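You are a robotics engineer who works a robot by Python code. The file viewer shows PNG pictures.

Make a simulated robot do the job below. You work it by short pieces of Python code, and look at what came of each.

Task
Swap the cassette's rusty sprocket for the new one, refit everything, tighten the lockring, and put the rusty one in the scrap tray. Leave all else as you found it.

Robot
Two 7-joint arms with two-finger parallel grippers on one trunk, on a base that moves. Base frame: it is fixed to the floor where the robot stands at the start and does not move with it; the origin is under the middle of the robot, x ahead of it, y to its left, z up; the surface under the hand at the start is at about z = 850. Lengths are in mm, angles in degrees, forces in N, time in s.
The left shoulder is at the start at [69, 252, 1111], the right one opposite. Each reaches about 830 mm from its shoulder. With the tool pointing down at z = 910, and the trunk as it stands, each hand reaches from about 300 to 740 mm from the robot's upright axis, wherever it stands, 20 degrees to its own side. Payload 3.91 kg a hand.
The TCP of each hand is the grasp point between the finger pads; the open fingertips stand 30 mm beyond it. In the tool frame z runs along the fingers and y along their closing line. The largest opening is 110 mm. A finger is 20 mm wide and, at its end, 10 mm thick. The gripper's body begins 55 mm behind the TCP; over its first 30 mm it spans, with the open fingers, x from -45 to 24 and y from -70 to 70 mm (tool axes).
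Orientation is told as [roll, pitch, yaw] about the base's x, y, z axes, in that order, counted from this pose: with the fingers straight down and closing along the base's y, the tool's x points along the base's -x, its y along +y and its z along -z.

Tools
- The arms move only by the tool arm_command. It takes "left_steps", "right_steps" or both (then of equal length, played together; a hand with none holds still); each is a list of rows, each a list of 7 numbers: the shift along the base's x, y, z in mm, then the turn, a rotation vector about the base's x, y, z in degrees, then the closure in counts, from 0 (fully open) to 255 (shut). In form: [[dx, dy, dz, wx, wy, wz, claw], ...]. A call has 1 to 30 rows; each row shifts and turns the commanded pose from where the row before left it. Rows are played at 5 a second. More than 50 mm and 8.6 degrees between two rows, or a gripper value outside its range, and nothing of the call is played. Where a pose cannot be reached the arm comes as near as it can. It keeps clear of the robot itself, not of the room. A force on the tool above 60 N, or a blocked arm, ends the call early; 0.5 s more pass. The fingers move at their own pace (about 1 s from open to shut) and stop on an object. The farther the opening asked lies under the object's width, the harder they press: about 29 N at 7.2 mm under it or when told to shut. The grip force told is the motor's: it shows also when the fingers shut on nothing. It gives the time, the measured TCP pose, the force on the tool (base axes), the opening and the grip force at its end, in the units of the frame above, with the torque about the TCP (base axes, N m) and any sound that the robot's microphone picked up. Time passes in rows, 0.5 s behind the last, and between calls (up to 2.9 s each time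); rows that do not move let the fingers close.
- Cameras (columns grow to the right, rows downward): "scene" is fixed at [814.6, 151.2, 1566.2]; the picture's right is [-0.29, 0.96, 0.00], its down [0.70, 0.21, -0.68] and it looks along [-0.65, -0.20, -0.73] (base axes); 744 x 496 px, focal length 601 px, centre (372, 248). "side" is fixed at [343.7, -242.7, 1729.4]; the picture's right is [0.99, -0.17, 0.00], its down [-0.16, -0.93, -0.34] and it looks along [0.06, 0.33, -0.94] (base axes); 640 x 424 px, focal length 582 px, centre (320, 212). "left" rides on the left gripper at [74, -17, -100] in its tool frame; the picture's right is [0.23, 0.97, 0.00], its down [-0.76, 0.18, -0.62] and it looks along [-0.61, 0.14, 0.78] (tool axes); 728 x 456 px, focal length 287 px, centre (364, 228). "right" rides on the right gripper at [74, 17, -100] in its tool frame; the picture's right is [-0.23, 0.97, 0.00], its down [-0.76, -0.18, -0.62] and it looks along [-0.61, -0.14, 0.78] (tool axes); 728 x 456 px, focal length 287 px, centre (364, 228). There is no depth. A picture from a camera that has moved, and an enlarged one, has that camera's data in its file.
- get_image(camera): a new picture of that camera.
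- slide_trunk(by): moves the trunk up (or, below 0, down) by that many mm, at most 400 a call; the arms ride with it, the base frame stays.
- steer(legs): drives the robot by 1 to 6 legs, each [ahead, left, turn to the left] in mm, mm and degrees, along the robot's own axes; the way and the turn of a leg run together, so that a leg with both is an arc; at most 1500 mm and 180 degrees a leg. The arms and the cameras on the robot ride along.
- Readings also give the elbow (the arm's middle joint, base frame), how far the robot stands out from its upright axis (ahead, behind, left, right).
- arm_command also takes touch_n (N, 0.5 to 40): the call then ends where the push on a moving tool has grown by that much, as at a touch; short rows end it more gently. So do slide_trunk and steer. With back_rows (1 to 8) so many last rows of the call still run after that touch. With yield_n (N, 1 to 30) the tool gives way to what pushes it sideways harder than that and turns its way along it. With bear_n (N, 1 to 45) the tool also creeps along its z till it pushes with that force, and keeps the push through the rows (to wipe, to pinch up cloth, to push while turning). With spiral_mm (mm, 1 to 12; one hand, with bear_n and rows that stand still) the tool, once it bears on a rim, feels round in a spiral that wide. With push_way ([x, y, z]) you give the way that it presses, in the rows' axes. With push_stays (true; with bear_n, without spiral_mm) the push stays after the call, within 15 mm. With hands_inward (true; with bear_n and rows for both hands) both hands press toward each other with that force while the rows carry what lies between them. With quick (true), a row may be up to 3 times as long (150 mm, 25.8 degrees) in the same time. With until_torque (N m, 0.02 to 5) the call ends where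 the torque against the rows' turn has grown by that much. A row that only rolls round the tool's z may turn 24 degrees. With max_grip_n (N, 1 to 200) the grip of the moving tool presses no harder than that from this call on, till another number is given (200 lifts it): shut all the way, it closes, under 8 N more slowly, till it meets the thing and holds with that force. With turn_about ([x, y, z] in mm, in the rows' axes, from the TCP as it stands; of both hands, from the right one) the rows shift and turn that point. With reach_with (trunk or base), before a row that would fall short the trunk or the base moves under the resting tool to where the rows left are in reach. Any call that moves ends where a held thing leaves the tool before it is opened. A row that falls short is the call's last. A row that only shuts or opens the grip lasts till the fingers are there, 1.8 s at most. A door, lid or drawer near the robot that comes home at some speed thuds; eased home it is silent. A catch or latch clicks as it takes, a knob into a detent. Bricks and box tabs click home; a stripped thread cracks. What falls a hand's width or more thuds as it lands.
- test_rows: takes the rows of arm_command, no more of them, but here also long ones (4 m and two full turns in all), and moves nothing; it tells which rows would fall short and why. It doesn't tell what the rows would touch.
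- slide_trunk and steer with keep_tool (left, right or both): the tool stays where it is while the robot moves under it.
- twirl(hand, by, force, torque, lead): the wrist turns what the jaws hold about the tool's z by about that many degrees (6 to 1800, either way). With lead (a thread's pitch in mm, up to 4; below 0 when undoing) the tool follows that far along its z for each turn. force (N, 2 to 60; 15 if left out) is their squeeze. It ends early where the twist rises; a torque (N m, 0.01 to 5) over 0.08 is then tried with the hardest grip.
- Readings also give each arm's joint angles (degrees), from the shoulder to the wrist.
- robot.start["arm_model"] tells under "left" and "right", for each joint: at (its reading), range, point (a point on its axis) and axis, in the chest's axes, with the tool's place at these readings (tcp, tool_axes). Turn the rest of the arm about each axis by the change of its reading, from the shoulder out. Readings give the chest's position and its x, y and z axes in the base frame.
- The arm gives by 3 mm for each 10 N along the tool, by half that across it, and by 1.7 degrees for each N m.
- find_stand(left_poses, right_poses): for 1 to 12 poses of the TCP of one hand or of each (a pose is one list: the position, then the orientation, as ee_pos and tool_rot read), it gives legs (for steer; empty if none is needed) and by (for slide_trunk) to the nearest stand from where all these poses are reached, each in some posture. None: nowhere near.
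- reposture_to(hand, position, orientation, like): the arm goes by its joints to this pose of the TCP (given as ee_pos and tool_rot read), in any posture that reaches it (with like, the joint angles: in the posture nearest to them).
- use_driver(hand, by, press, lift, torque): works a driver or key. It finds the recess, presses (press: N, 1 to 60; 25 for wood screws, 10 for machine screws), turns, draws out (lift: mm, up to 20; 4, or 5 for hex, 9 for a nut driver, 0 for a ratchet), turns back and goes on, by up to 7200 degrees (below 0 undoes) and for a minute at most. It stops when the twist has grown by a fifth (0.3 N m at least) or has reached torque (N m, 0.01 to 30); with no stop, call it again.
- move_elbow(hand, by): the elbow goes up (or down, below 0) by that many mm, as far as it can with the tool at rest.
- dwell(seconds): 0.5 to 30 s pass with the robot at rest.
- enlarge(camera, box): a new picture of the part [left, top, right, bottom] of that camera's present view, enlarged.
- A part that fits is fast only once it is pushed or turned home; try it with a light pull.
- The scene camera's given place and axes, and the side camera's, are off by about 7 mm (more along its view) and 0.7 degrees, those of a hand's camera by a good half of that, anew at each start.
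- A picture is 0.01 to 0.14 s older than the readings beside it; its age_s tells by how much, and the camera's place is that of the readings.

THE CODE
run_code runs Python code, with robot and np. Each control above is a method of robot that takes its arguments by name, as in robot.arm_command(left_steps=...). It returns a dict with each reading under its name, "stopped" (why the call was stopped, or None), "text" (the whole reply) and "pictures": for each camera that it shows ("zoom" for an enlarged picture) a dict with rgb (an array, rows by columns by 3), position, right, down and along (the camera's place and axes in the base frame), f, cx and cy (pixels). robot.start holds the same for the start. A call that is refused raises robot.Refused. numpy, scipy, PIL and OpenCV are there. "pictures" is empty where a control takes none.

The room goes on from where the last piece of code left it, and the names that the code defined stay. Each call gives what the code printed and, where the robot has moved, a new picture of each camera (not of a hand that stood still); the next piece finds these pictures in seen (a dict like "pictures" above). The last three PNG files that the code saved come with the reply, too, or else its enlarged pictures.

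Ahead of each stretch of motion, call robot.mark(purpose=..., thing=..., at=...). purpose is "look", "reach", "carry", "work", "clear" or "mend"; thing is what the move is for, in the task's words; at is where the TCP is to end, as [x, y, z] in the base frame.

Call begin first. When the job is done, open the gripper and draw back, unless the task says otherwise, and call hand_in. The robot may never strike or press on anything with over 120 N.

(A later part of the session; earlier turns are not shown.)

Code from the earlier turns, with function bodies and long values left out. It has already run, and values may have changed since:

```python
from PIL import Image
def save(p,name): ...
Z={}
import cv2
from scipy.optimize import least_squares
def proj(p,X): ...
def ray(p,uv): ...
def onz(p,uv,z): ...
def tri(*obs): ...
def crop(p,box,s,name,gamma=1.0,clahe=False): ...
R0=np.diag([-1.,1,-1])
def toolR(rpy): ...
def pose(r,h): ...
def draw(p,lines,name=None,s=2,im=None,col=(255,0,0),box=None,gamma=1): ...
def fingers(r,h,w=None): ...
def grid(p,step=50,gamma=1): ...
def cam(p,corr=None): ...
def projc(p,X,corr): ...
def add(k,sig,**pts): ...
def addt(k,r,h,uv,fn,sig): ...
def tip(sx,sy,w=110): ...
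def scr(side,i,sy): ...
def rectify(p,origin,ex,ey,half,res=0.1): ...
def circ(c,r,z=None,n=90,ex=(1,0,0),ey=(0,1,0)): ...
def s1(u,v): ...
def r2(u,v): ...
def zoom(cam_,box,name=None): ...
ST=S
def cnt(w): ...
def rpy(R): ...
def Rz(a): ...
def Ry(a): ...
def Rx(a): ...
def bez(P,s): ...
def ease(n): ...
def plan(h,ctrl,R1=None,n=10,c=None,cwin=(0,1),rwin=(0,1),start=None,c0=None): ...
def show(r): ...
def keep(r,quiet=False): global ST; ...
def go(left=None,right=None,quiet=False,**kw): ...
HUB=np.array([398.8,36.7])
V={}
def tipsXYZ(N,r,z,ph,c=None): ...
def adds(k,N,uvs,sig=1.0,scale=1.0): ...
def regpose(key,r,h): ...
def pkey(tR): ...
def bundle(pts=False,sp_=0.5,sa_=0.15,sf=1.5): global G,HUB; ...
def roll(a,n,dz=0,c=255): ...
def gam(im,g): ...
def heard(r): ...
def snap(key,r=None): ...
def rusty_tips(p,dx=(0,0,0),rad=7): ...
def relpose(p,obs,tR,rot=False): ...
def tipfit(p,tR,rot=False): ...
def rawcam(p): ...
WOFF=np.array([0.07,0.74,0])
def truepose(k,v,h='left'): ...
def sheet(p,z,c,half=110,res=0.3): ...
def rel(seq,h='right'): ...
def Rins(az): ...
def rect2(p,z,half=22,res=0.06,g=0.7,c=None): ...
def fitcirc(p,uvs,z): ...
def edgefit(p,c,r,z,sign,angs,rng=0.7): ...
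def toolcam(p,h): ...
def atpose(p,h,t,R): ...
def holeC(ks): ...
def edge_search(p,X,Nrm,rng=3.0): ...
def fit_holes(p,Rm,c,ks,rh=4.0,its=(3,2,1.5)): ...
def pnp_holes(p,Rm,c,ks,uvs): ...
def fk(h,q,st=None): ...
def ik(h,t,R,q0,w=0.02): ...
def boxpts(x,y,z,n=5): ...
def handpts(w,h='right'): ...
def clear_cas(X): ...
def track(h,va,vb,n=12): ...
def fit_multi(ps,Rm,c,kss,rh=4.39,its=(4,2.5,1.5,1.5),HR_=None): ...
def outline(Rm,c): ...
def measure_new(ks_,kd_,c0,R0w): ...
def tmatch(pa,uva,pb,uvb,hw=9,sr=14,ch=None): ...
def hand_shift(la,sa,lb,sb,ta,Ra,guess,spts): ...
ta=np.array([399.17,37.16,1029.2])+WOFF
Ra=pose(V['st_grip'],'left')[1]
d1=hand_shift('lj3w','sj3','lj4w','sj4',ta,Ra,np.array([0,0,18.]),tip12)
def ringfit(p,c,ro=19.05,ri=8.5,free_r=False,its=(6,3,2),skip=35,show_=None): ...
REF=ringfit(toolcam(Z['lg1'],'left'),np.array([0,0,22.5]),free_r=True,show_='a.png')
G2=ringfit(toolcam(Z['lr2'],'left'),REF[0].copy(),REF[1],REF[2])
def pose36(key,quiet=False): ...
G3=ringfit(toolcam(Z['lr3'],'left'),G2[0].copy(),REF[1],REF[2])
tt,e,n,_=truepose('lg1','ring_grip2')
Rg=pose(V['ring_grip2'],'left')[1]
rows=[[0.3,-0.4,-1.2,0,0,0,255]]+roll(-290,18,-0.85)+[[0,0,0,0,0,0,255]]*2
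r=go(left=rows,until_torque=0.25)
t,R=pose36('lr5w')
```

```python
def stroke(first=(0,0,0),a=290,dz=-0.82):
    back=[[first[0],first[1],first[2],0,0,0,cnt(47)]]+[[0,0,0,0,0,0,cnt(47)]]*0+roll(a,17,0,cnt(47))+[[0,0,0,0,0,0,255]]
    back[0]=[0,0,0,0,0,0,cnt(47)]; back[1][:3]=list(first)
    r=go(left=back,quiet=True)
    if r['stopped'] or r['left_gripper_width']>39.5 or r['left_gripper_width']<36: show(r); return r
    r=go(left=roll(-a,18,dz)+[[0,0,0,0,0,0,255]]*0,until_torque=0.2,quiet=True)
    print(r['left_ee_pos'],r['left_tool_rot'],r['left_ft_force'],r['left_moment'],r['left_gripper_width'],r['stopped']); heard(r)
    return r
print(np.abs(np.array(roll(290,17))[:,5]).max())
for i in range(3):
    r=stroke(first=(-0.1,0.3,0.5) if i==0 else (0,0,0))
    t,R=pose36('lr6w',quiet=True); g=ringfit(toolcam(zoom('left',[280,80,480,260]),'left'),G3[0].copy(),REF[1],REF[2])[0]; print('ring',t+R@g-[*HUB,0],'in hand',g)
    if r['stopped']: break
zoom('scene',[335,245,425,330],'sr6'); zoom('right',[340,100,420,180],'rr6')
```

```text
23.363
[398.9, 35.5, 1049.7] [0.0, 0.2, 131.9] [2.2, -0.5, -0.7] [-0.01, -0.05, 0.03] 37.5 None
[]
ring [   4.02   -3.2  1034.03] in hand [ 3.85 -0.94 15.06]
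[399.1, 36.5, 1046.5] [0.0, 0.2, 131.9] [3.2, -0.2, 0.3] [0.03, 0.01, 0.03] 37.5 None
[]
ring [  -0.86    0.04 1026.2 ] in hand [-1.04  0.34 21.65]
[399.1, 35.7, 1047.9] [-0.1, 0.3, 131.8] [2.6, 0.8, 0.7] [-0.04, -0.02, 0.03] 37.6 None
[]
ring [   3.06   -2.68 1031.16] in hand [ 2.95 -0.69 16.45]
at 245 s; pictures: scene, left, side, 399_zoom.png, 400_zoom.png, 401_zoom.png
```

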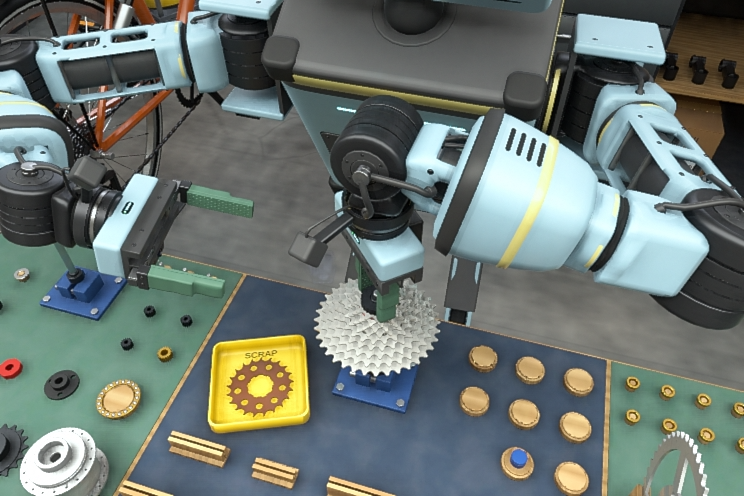

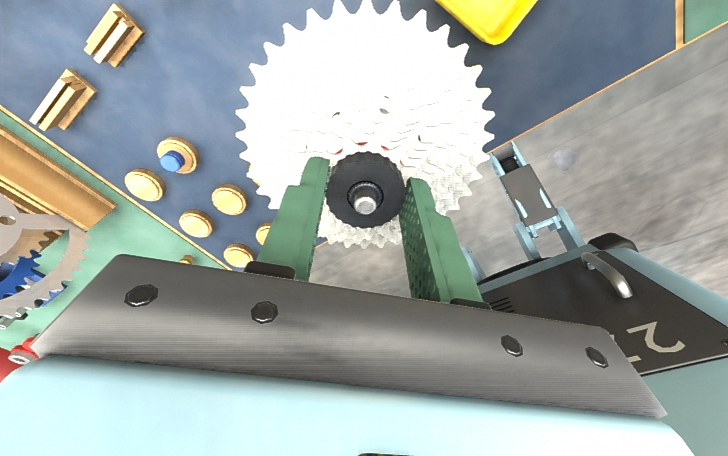

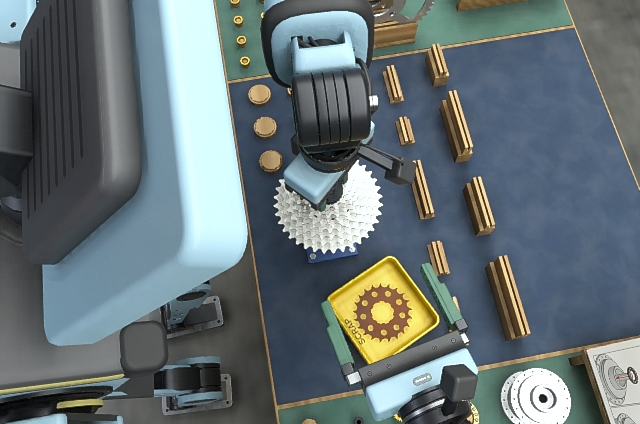

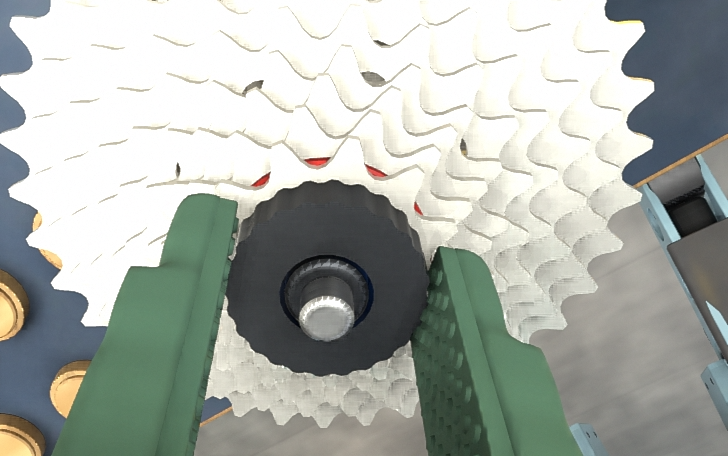

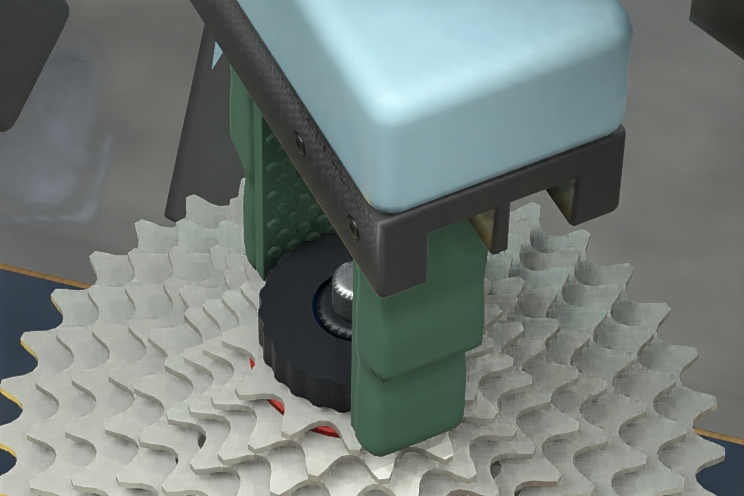

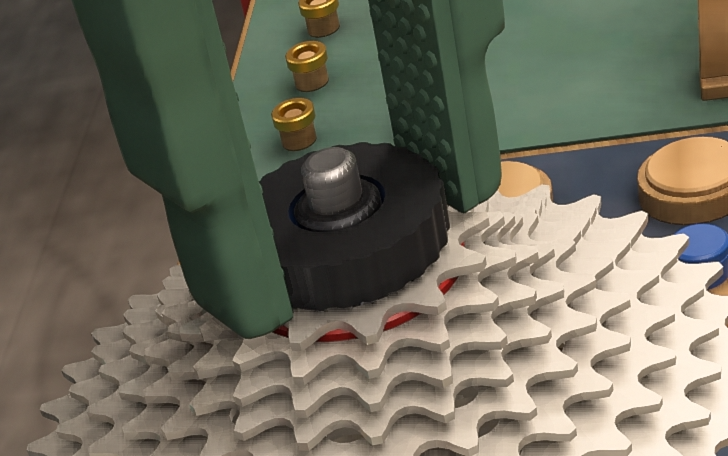

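```python
r=stroke(first=(0.4,0,1.2))
zoom('scene',[335,245,425,330],'sr7'); zoom('left',[280,80,480,260],'lr7')
```

```text
[398.1, 36.5, 1047.0] [-0.2, 0.1, 152.4] [-0.4, -0.5, -0.4] [0.01, 0.0, -0.25] 37.9 stopped in row 18 (left hand): the torque grew by the amount asked; the commanded pose is now the measured one
[]
at 254 s; pictures: scene, left, side, 405_zoom.png, 406_zoom.png
```

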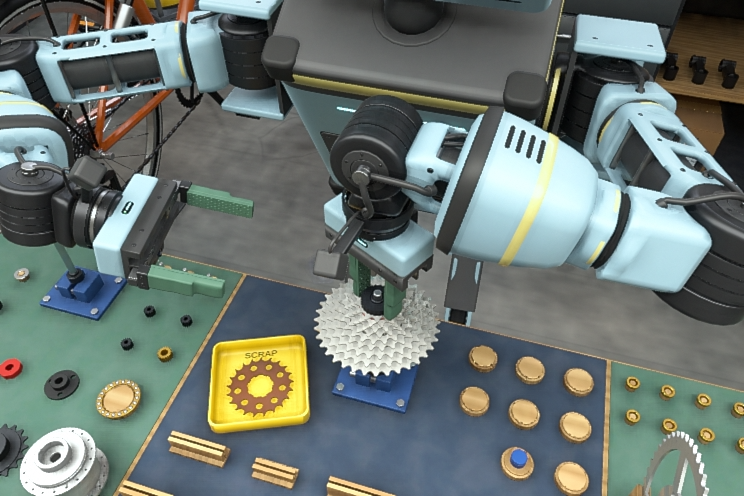

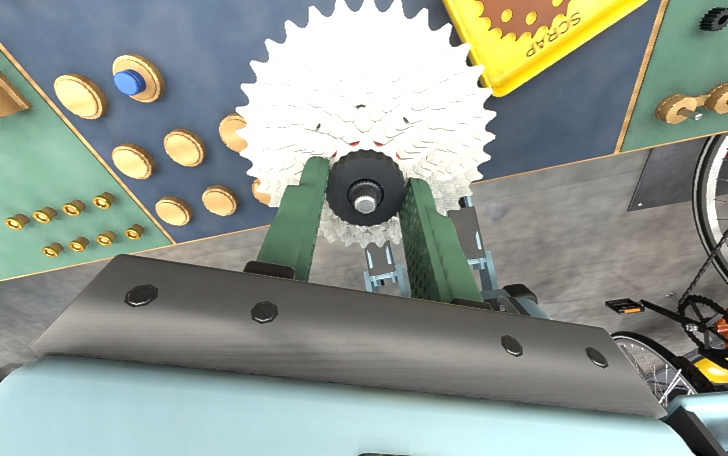

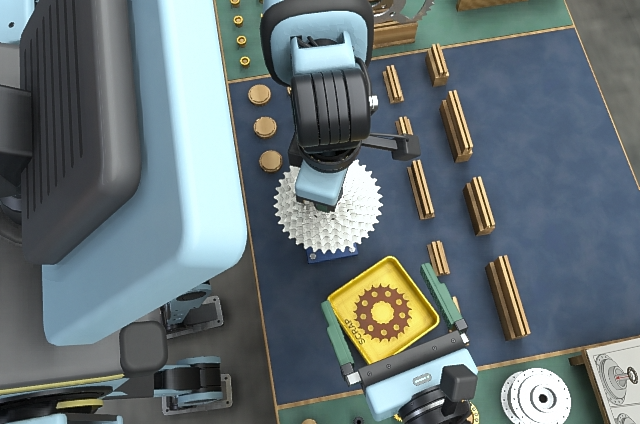

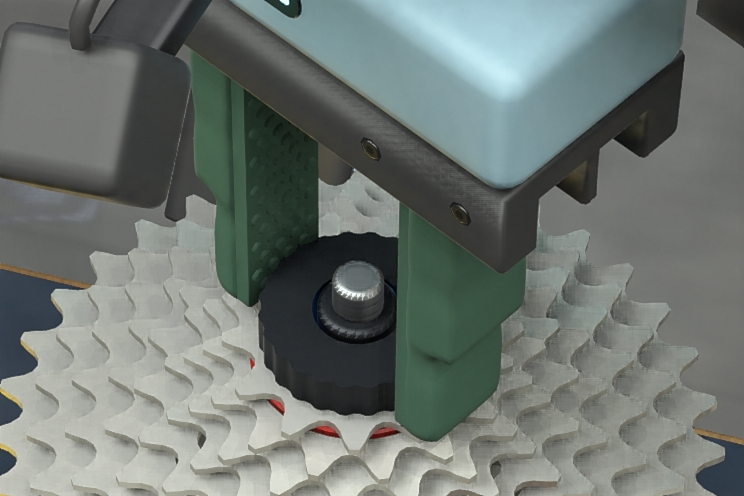

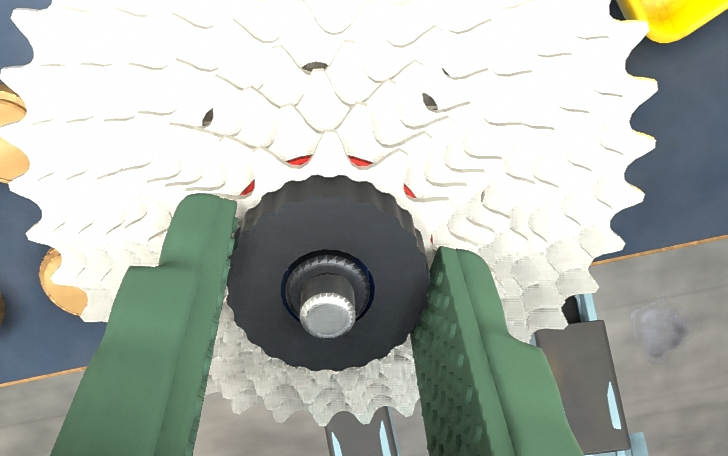

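```python
print(ST['left_joint angles'])
r=go(left=[[0,0,0,0,0,-2,255]]*8,until_torque=1.2); heard(r)
zoom('scene',[325,240,435,345],'sr8'); zoom('left',[280,80,480,260],'lr8')
```

```text
[128.5, 20.2, -79.3, 111.0, 103.9, -99.8, -114.7]
L [397.9, 36.6, 1046.9] [-0.2, 0.3, 137.8] F [-0.1, 0.6, 0.5] M [0.02, 0.03, 0.36] w 37.9 g 28.9 J [127.1, 19.9, -77.7, 111.1, 103.0, -101.2, -128.9]
R [427.5, -140.9, 1095.9] [2.3, 79.1, -77.6] F [0.5, 0.3, 0.2] M [0.01, 0.02, -0.02] w 109.0 g 0.1 J [117.5, 64.2, -86.2, 113.9, -15.4, 52.0, -78.1]
t 255.7 stopped: None
[]
at 256 s; pictures: scene, left, side, 409_zoom.png, 410_zoom.png
```

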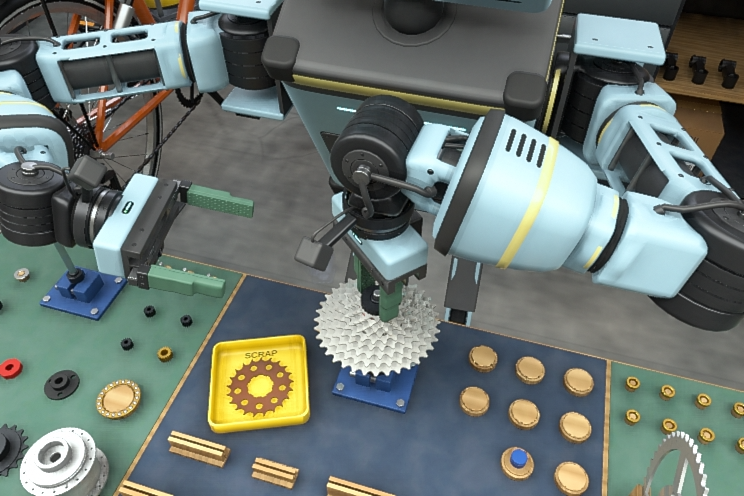

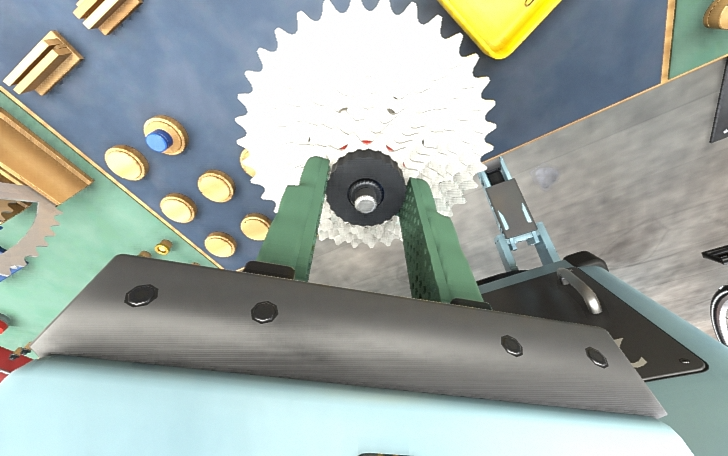

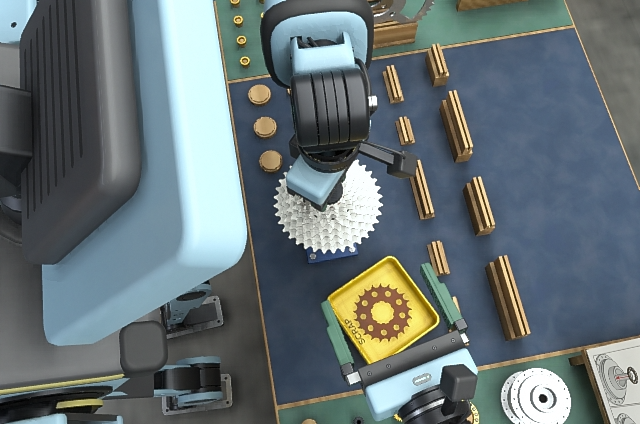

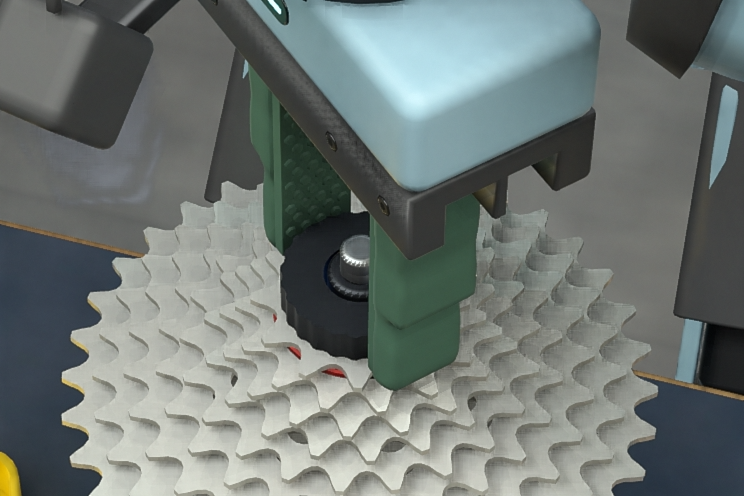

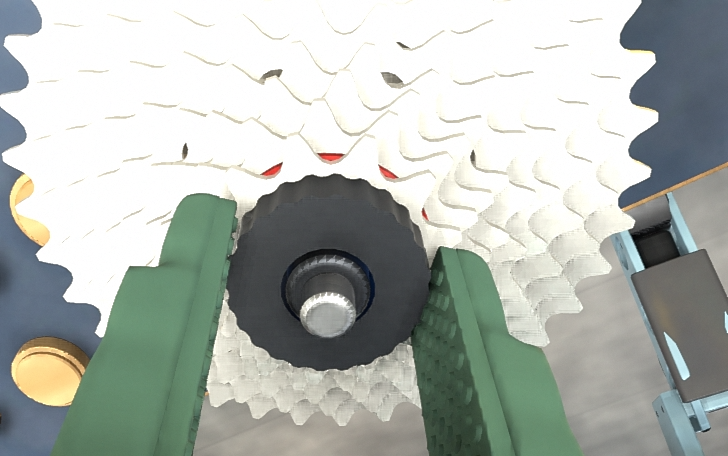

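```python
r=go(left=[[0,0,0,0,0,-2,255]]*14,until_torque=0.45); heard(r)
zoom('scene',[325,240,435,345],'sr9'); zoom('left',[280,80,480,260],'lr9')
def lobes(p,c,angs=None):
    """phase of the ring's 24 lobes, from its outline radius"""
    a=np.radians(np.arange(-55,55,0.5) if angs is None else angs); U=np.c_[np.cos(a),np.sin(a),0*a]; T=np.c_[-np.sin(a),np.cos(a),0*a]
    X=c+19.3*U; tv=proj(p,X+0.1*T)-proj(p,X); n=np.c_[tv[:,1],-tv[:,0]]; n/=np.linalg.norm(n,axis=1)[:,None]
    n*=np.sign(((proj(p,X+U)-proj(p,X))*n).sum(1))[:,None]
    q,ok=edge_search(p,X,n,7); d=((q-proj(p,X))*n).sum(1)
    A=np.c_[np.cos(24*a),np.sin(24*a),np.ones_like(a),a,a*a]; s=np.linalg.lstsq(A[ok],d[ok],rcond=None)[0]
    return round(np.degrees(np.arctan2(s[1],s[0]))/24,2),round(np.hypot(s[0],s[1]),2)
for k in('lb1','lb2','lr7','lr8','lr9'): print(k,lobes(toolcam(Z[k],'left'),np.array([-0.5,0.3,23.]),np.arange(130,230,0.5)))
```

```text
L [398.0, 36.0, 1046.9] [0.0, 0.1, 109.6] F [0.3, -1.7, -0.1] M [-0.04, 0.03, 0.24] w 37.5 g 29.3 J [129.0, 20.1, -78.2, 110.8, 104.4, -100.5, -157.3]
R [427.5, -141.2, 1095.9] [2.3, 79.1, -77.6] F [0.8, 0.4, 0.1] M [0.0, -0.03, -0.04] w 109.0 g 0.0 J [118.5, 64.3, -85.8, 114.1, -15.4, 52.1, -77.2]
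t 258.7 stopped: None
[]
lb1 (np.float64(-6.33), np.float64(1.12))
lb2 (np.float64(-5.6), np.float64(0.84))
lr7 (np.float64(-5.41), np.float64(1.26))
lr8 (np.float64(6.02), np.float64(1.29))
lr9 (np.float64(-5.6), np.float64(1.12))
at 259 s; pictures: scene, left, side, 413_zoom.png, 414_zoom.png
```

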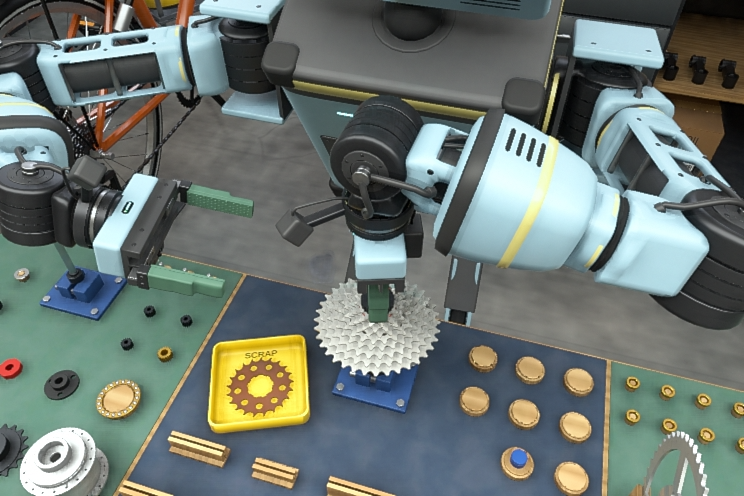

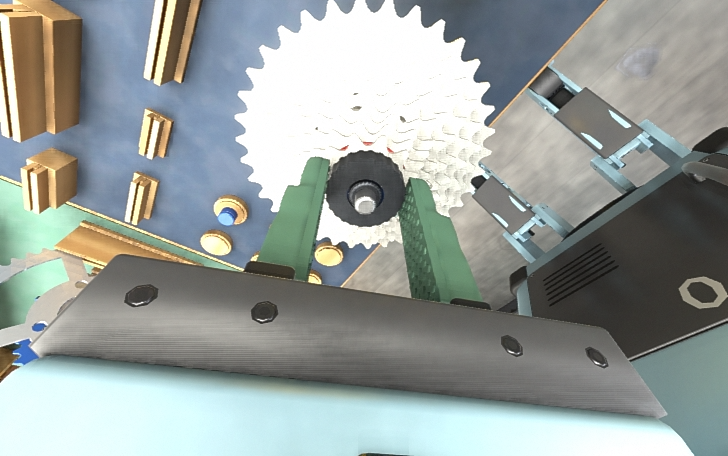

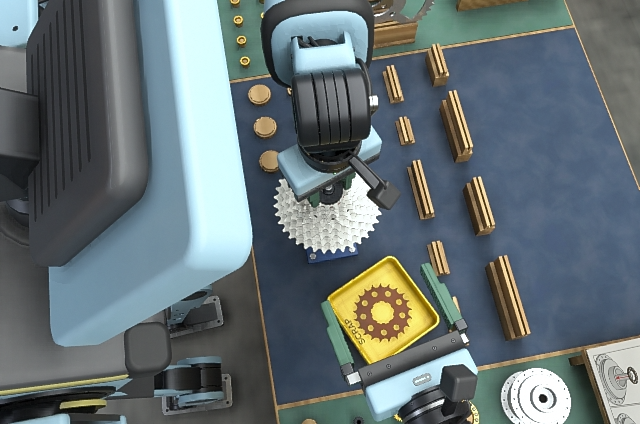

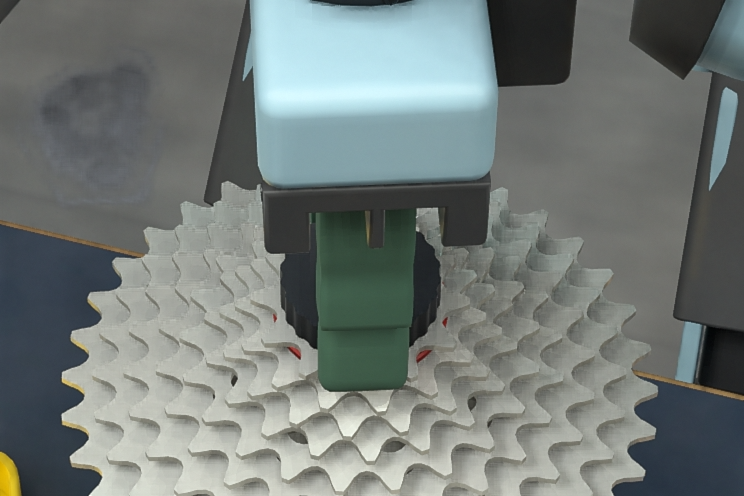

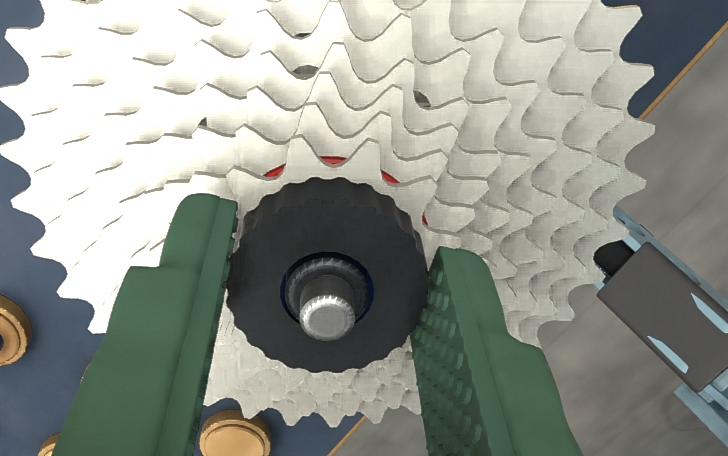

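```python
rows=[[0,0,0,0,0,0,cnt(47)]]+roll(110.4,8,0,cnt(47))+[[0,0,0,0,0,0,255]]*3
rows[2][:3]=[0.3,0.3,0]
r=go(left=rows); heard(r); snap('ring_t1')
zoom('scene',[325,240,435,345],'ss1'); zoom('left',[280,80,480,260],'ls1'); zoom('scene',[335,275,425,355],'ss1b')
print(lobes(toolcam(Z['ls1'],'left'),np.array([-0.5,0.3,22.]),np.arange(130,230,0.5)))
ims=[cv2.resize(gam(Z[k]['rgb'][190:400,255:465],0.5),None,fx=3.2,fy=3.2,interpolation=cv2.INTER_CUBIC) for k in('sb1','ss1')]
Image.fromarray(np.hstack(ims)).save('a.png')
```

```text
L [397.6, 36.7, 1047.3] [0.0, 0.3, -140.4] F [-0.6, -0.4, 0.9] M [0.01, -0.01, 0.01] w 37.5 g 28.9 J [138.0, 21.0, -88.1, 110.8, 109.7, -91.9, -50.0]
R [427.4, -140.9, 1096.0] [2.3, 79.1, -77.6] F [0.3, -0.6, 0.8] M [0.03, -0.01, 0.01] w 109.0 g 0.0 J [118.3, 64.3, -85.9, 114.1, -15.4, 52.1, -77.4]
t 262.4 stopped: None
['left_mean force: [-0.59, 0.12, -0.23]', 'right_mean force: [-0.2, 0.24, -0.42]']
(np.float64(-0.67), np.float64(1.3))
at 262 s; pictures: scene, left, side, a.png
```

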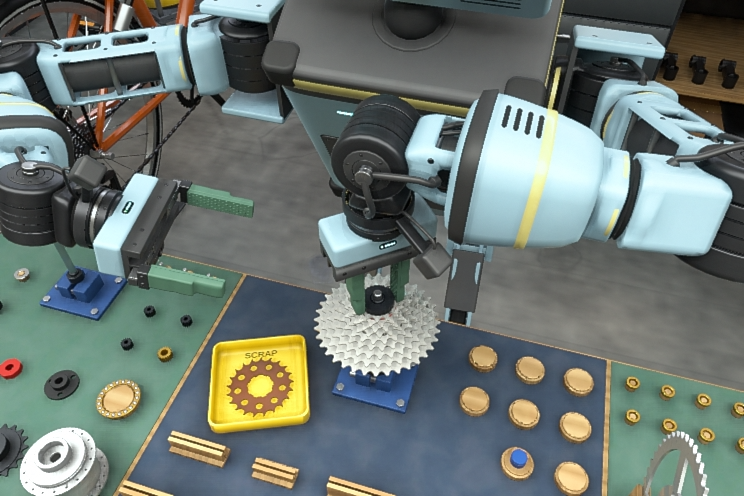

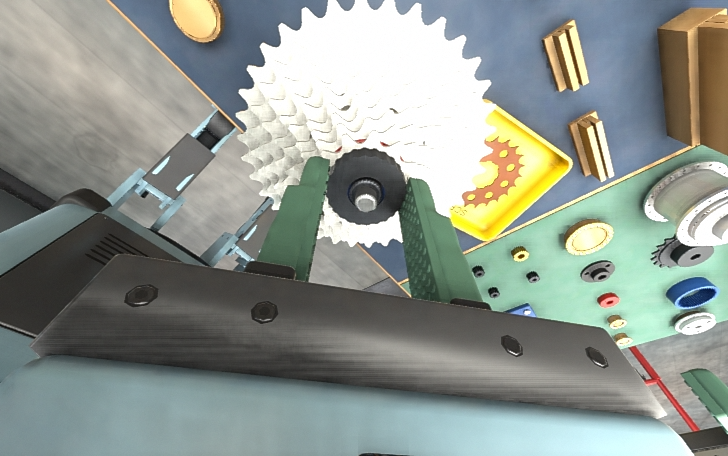

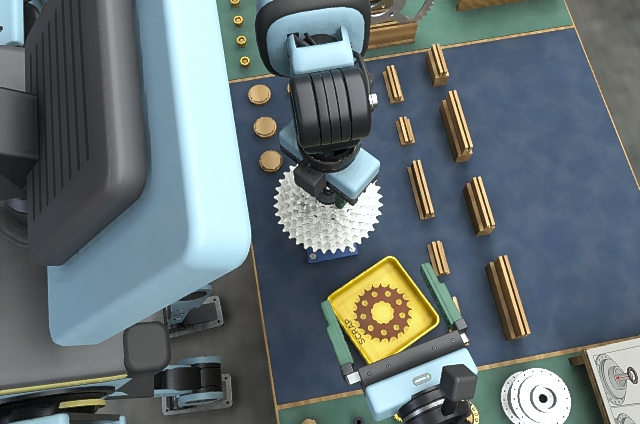

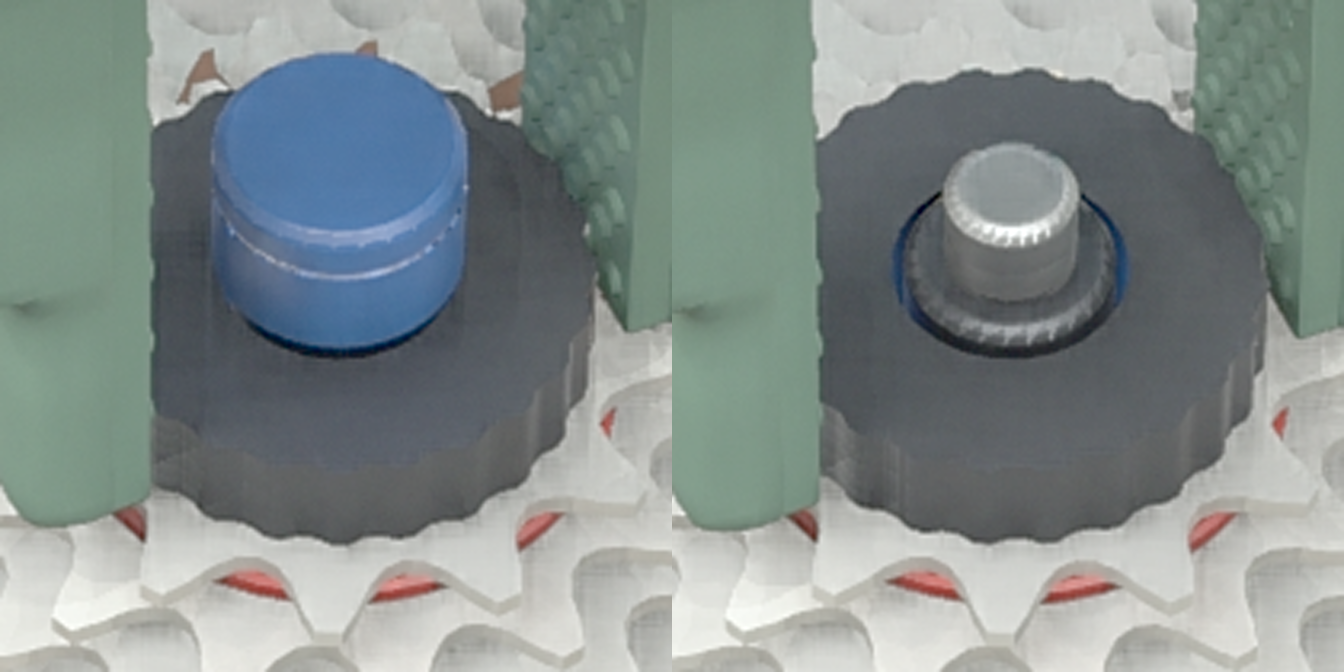

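```python
def edge_profile(p,a0,a1,z=1015.0,r=19.2):
    a=np.radians(np.arange(a0,a1,0.25)); rr=np.linspace(-1.5,1.0,101); g=p['rgb'].astype(np.float32).mean(2); out=[]
    for t_ in a:
        X=np.c_[HUB[0]+(r+rr)*np.cos(t_),HUB[1]+(r+rr)*np.sin(t_),np.full(101,z)]; uv=(proj(p,X)-.5).astype(np.float32)
        v=cv2.remap(g,uv[None,:,0],uv[None,:,1],cv2.INTER_LINEAR)[0]
        d=np.gradient(v); i=d.argmax(); lo,hi=max(i-14,0),min(i+15,101); w=np.clip(d[lo:hi],0,None)**2; out.append(r+(rr[lo:hi]*w).sum()/w.sum())
    return a,np.array(out)
def harm(a,y,N):
    A=np.c_[np.cos(N*a),np.sin(N*a),np.cos(2*N*a),np.sin(2*N*a),np.ones_like(a),a-a.mean()]; s,res=np.linalg.lstsq(A,y,rcond=None)[:2]
    return np.degrees(np.arctan2(s[1],s[0]))/N,np.hypot(s[0],s[1]),s[4],np.sqrt(res[0]/len(a))
a,y=edge_profile(Z['s1'],-25,60); print([(N,round(harm(a,y,N)[3],3)) for N in(20,22,23,24,25,26,28)])
for k in('sa1','sb1','sb2','sb3','sb4','sc2','ss1','s1','ss1b'):
    z={'sb3':1015.5,'sb4':1016.6,'sc2':1016.6}.get(k,1015.0)
    a,y=edge_profile(Z[k],0,60,z); h=harm(a,y,24); print(k,'phase %.2f amp %.3f r %.3f res %.3f'%h,' z %.3f'%(z-(h[2]-19.0)/0.76))
```

```text
[(20, np.float64(0.228)), (22, np.float64(0.144)), (23, np.float64(0.073)), (24, np.float64(0.055)), (25, np.float64(0.135)), (26, np.float64(0.196)), (28, np.float64(0.234))]
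sa1 phase 2.00 amp 0.346 r 18.847 res 0.053  z 1015.201
sb1 phase 2.00 amp 0.347 r 18.848 res 0.053  z 1015.200
sb2 phase -4.43 amp 0.326 r 18.838 res 0.060  z 1015.213
sb3 phase 2.15 amp 0.320 r 18.869 res 0.054  z 1015.672
sb4 phase -3.45 amp 0.181 r 18.798 res 0.152  z 1016.865
sc2 phase -1.70 amp 0.156 r 18.805 res 0.171  z 1016.856
ss1 phase -4.40 amp 0.324 r 18.848 res 0.061  z 1015.200
s1 phase 2.06 amp 0.336 r 18.874 res 0.043  z 1015.165
ss1b phase -4.39 amp 0.339 r 18.884 res 0.045  z 1015.153
at 262 s; pictures: none, as the robot has not moved
```

```python
def ringstate(tag):
    p=zoom('scene',[335,275,425,355],tag); a,y=edge_profile(p,0,60); h=harm(a,y,24)
    print('   yaw',ST['left_tool_rot'][2],'Mz',ST['left_moment'][2],'w',ST['left_gripper_width'],'ring phase %.2f z %.3f res %.3f'%(h[0],1015-(h[2]-19.0)/0.76,h[3]))
for i in range(2):
    r=go(left=[[0,0,0,0,0,-1.5,255]]*3,quiet=True); heard(r); ringstate('st%d'%i)
```

```text
[]
   yaw -144.6 Mz 0.28 w 37.5 ring phase -4.48 z 1015.154 res 0.043
[]
   yaw -148.9 Mz 0.37 w 37.5 ring phase -4.47 z 1015.152 res 0.044
at 264 s; pictures: scene, left, side, 426_zoom.png, 428_zoom.png
```

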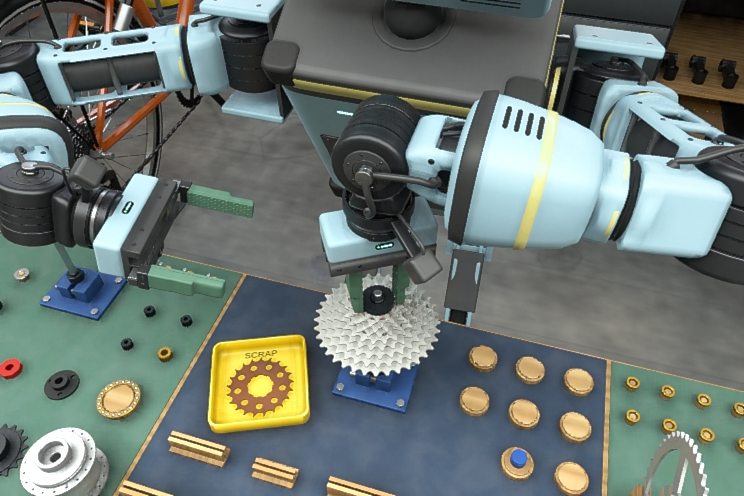

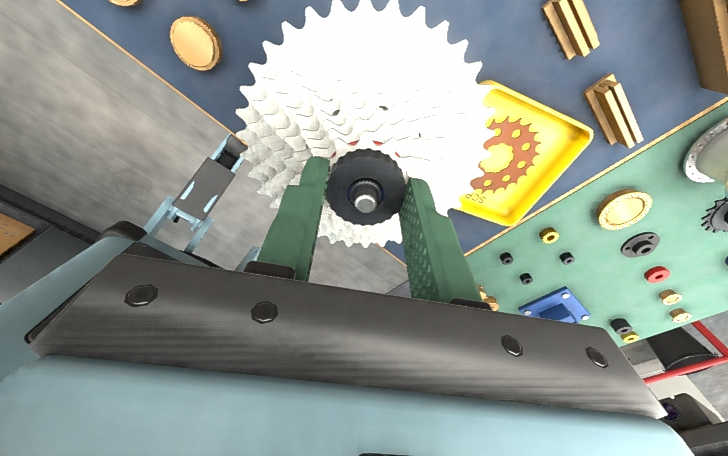

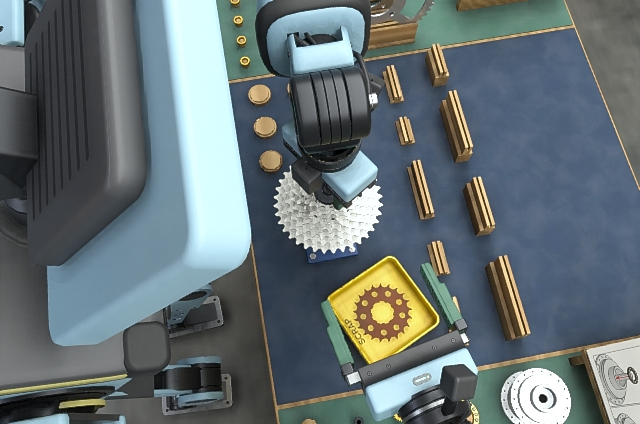

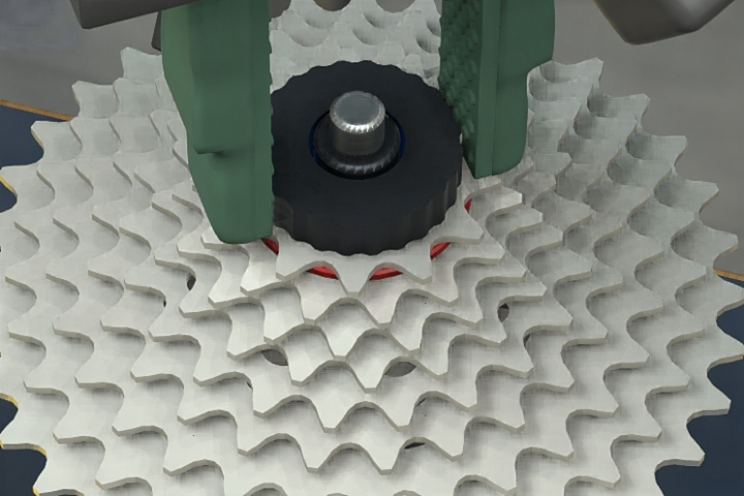

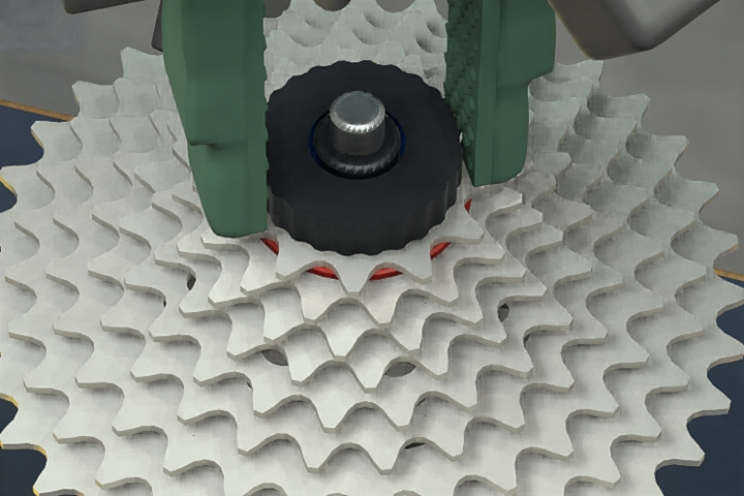

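```python
robot.mark(purpose='clear',thing='lockring',at=[398.5,37,1085])
go(left=[[0,0,0,0,0,0,cnt(48)]],quiet=True)
CD=np.array([464.8,233.1,892.4]); Rc_=Rz(-140)@R0
robot.mark(purpose='reach',thing='blue end cap',at=CD.tolist())
t,R=pose(ST,'left')
rows=plan('left',[t+[0,0,120],(450,190,1140),(CD[0],CD[1],1070),CD+[0,0,20]],Rc_,n=17,c=cnt(32),cwin=(0.4,0.8))
P=np.cumsum(np.array(rows)[:,:3],0)+t
print([round(clear_cas(handpts(110*(1-q[6]/255),'left')@Rc_.T+p)) for p,q in zip(P,rows)],robot.test_rows(left_steps=rows)['text'])
q=np.array(ST['left_joint angles'],float)
for p in P: q,e=ik('left',p,Rc_,q)
print(q,fk('left',q)[2][3])
r=go(left=rows); snap('cap_pre'); print(r['left_elbow'])
zoom('left',[300,100,460,240],'lt1'); zoom('scene',[335,275,425,355],'su1'); zoom('side',[280,150,380,250],'du1'); zoom('scene',[310,270,445,380],'su3')
save(Z['lt1'],'a.png'); Image.fromarray(np.hstack([Z['s1']['rgb'],Z['su1']['rgb']])).save('b.png')
```

```text
[9, 16, 20, 32, 49, 68, 87, 98, 92, 90, 94, 99, 87, 82, 81, 80, 79] every row is in reach
[122.54  51.37 -96.44 114.47  90.63 -85.82 -77.05] [ 298.73  492.26 1124.44]
L [466.3, 232.7, 911.9] [-0.2, 0.0, -140.5] F [-1.1, 0.7, -0.7] M [0.03, 0.01, 0.02] w 31.5 g 0.1 J [121.0, 51.0, -95.4, 114.0, 90.0, -86.3, -77.5]
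R [427.4, -140.9, 1096.0] [2.3, 79.1, -77.5] F [0.4, -0.4, 0.1] M [0.01, -0.01, 0.02] w 109.0 g 0.0 J [117.6, 64.2, -86.2, 113.9, -15.4, 52.1, -78.0]
t 268.6 stopped: None
[299.0, 491.9, 1123.4]
at 269 s; pictures: scene, left, side, a.png, b.png
```

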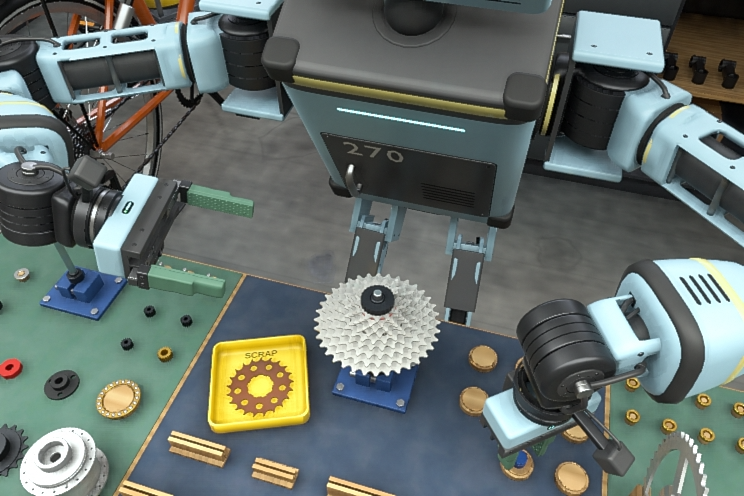

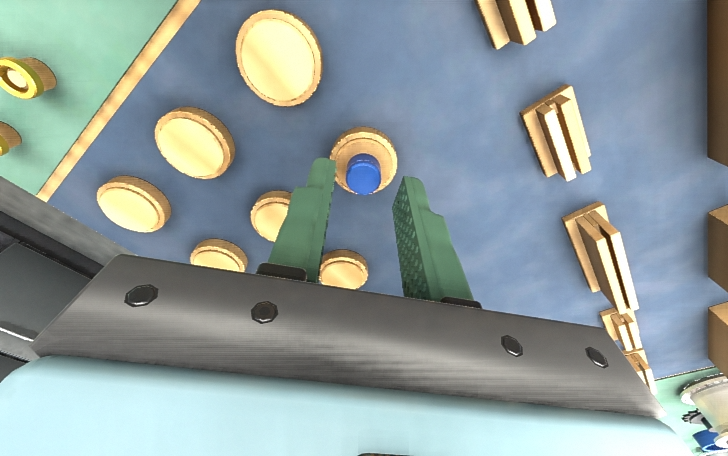

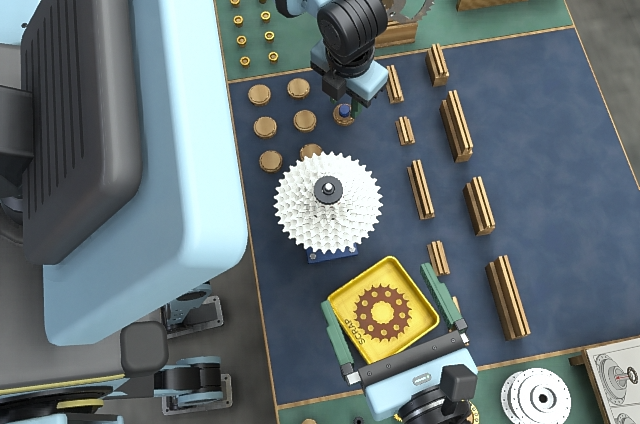

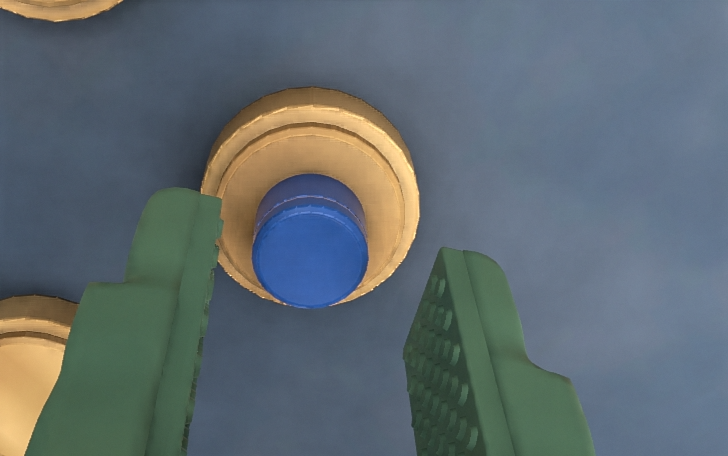

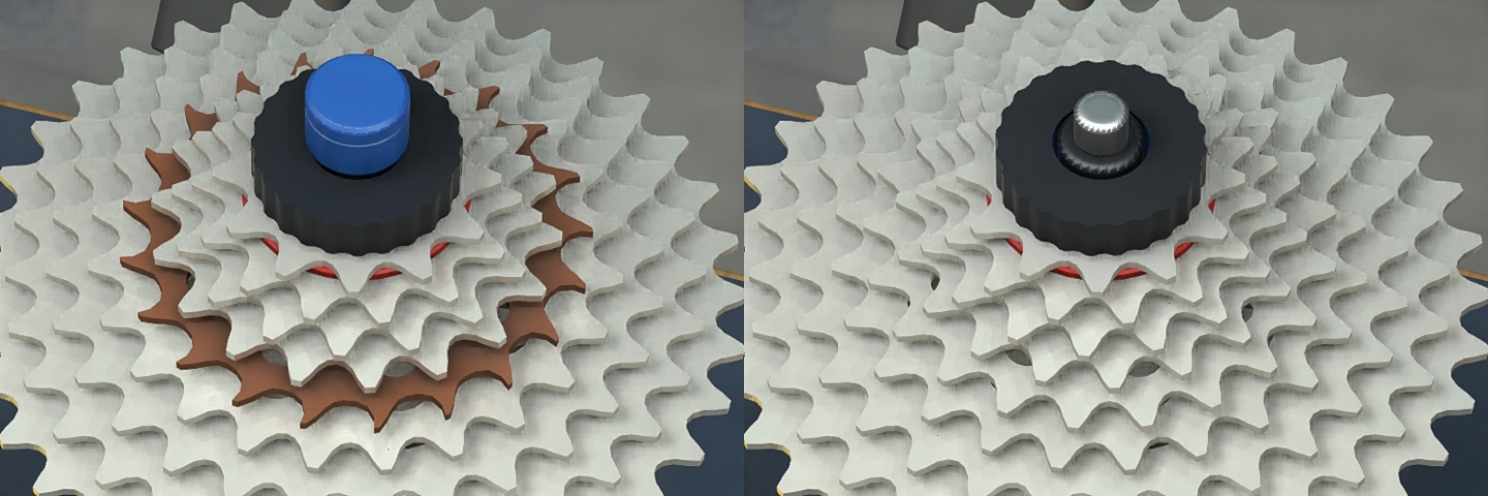

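```python
for ka,kb,a0,a1,sl in(('s1','su1',-30,60,0.76),('s3','su3',-30,60,0.76),('d3','du1',-135,-75,0.39)):
    o=[]
    for k in(ka,kb):
        a,y=edge_profile(Z[k],a0,a1); o.append(harm(a,y,24))
    print(ka,kb,'phase',round(o[0][0],2),round(o[1][0],2),'dz now-start %.3f'%(-(o[1][2]-o[0][2])/sl),'res',round(o[0][3],3),round(o[1][3],3))
for ka,kb in(('s1','su1'),('s3','su3')):
    o=[]
    for k in(ka,kb):
        g=Z[k]['rgb'][...,:2].astype(np.float32).mean(2); rr=np.linspace(8.2,9.8,81); acc=0
        for t_ in np.radians(np.arange(-5,36,1.)):
            X=np.c_[HUB[0]+rr*np.cos(t_),HUB[1]+rr*np.sin(t_),np.full(81,1025.)]; uv=(proj(Z[k],X)-.5).astype(np.float32); acc=acc+cv2.remap(g,uv[None,:,0],uv[None,:,1],cv2.INTER_LINEAR)[0]
        d=np.gradient(acc); i=d.argmax(); w=np.clip(d[max(i-10,0):i+11],0,None)**2; o.append((rr[max(i-10,0):i+11]*w).sum()/w.sum())
    print('bore edge',o,'dz %.3f'%(-(o[1]-o[0])/0.76))
def capfit(p,c,r=9.5,h=11.3,name=None):
    """silhouette of the cap: far half of its top rim and near half of its bottom rim (tool frame)"""
    for rng in(10,5,3,2):
        o=np.array(p['position']); az=np.arctan2(o[1]-c[1],o[0]-c[0]); D=[]
        for dz,aa in((0.7,az+np.pi+np.radians(np.arange(-50,51,3))),(h,az+np.radians(np.arange(-50,51,3)))):
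            U=np.c_[np.cos(aa),np.sin(aa),0*aa]; T=np.c_[-np.sin(aa),np.cos(aa),0*aa]; M=r*U+[0,0,dz]; X=c+M
            tv=proj(p,X+0.1*T)-proj(p,X); n=np.c_[tv[:,1],-tv[:,0]]; n/=np.linalg.norm(n,axis=1)[:,None]
            q,ok=edge_search(p,X,n,rng); D.append((M[ok],q[ok],n[ok]))
        s=least_squares(lambda x:np.concatenate([((proj(p,c+[*x,0]+M)-q)*n).sum(1) for M,q,n in D]),np.zeros(2),loss='soft_l1'); c=c+[*s.x,0]
    if name: draw(p,[circ(c+[0,0,0.7],r),circ(c+[0,0,h],r)],name,s=2,box=(200,130,450,400),gamma=0.7)
    return c,np.median(np.abs(s.fun))
CREF=capfit(toolcam(Z['ld2'],'left'),np.array([0,0,20.3]),name='a.png'); print(CREF)
CNOW=capfit(toolcam(Z['lt1'],'left'),np.array([-0.5,-1.5,20.3+ST['left_ee_pos'][2]-892.4]),name='b.png'); print(CNOW)
```

```text
s1 su1 phase 1.82 -4.61 dz now-start -0.011 res 0.055 0.057
s3 su3 phase 1.79 -4.59 dz now-start 0.023 res 0.06 0.067
d3 du1 phase 1.07 -5.38 dz now-start -0.020 res 0.076 0.096
bore edge [np.float64(9.357178397390081), np.float64(9.355487016617044)] dz 0.002
bore edge [np.float64(9.319847507008893), np.float64(9.31309221202141)] dz 0.009
(array([-0.21,  0.16, 20.3 ]), np.float64(0.822587321975223))
(array([-2.11, -0.39, 39.8 ]), np.float64(0.6008210130091576))
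at 269 s; pictures: a.png, b.png
```

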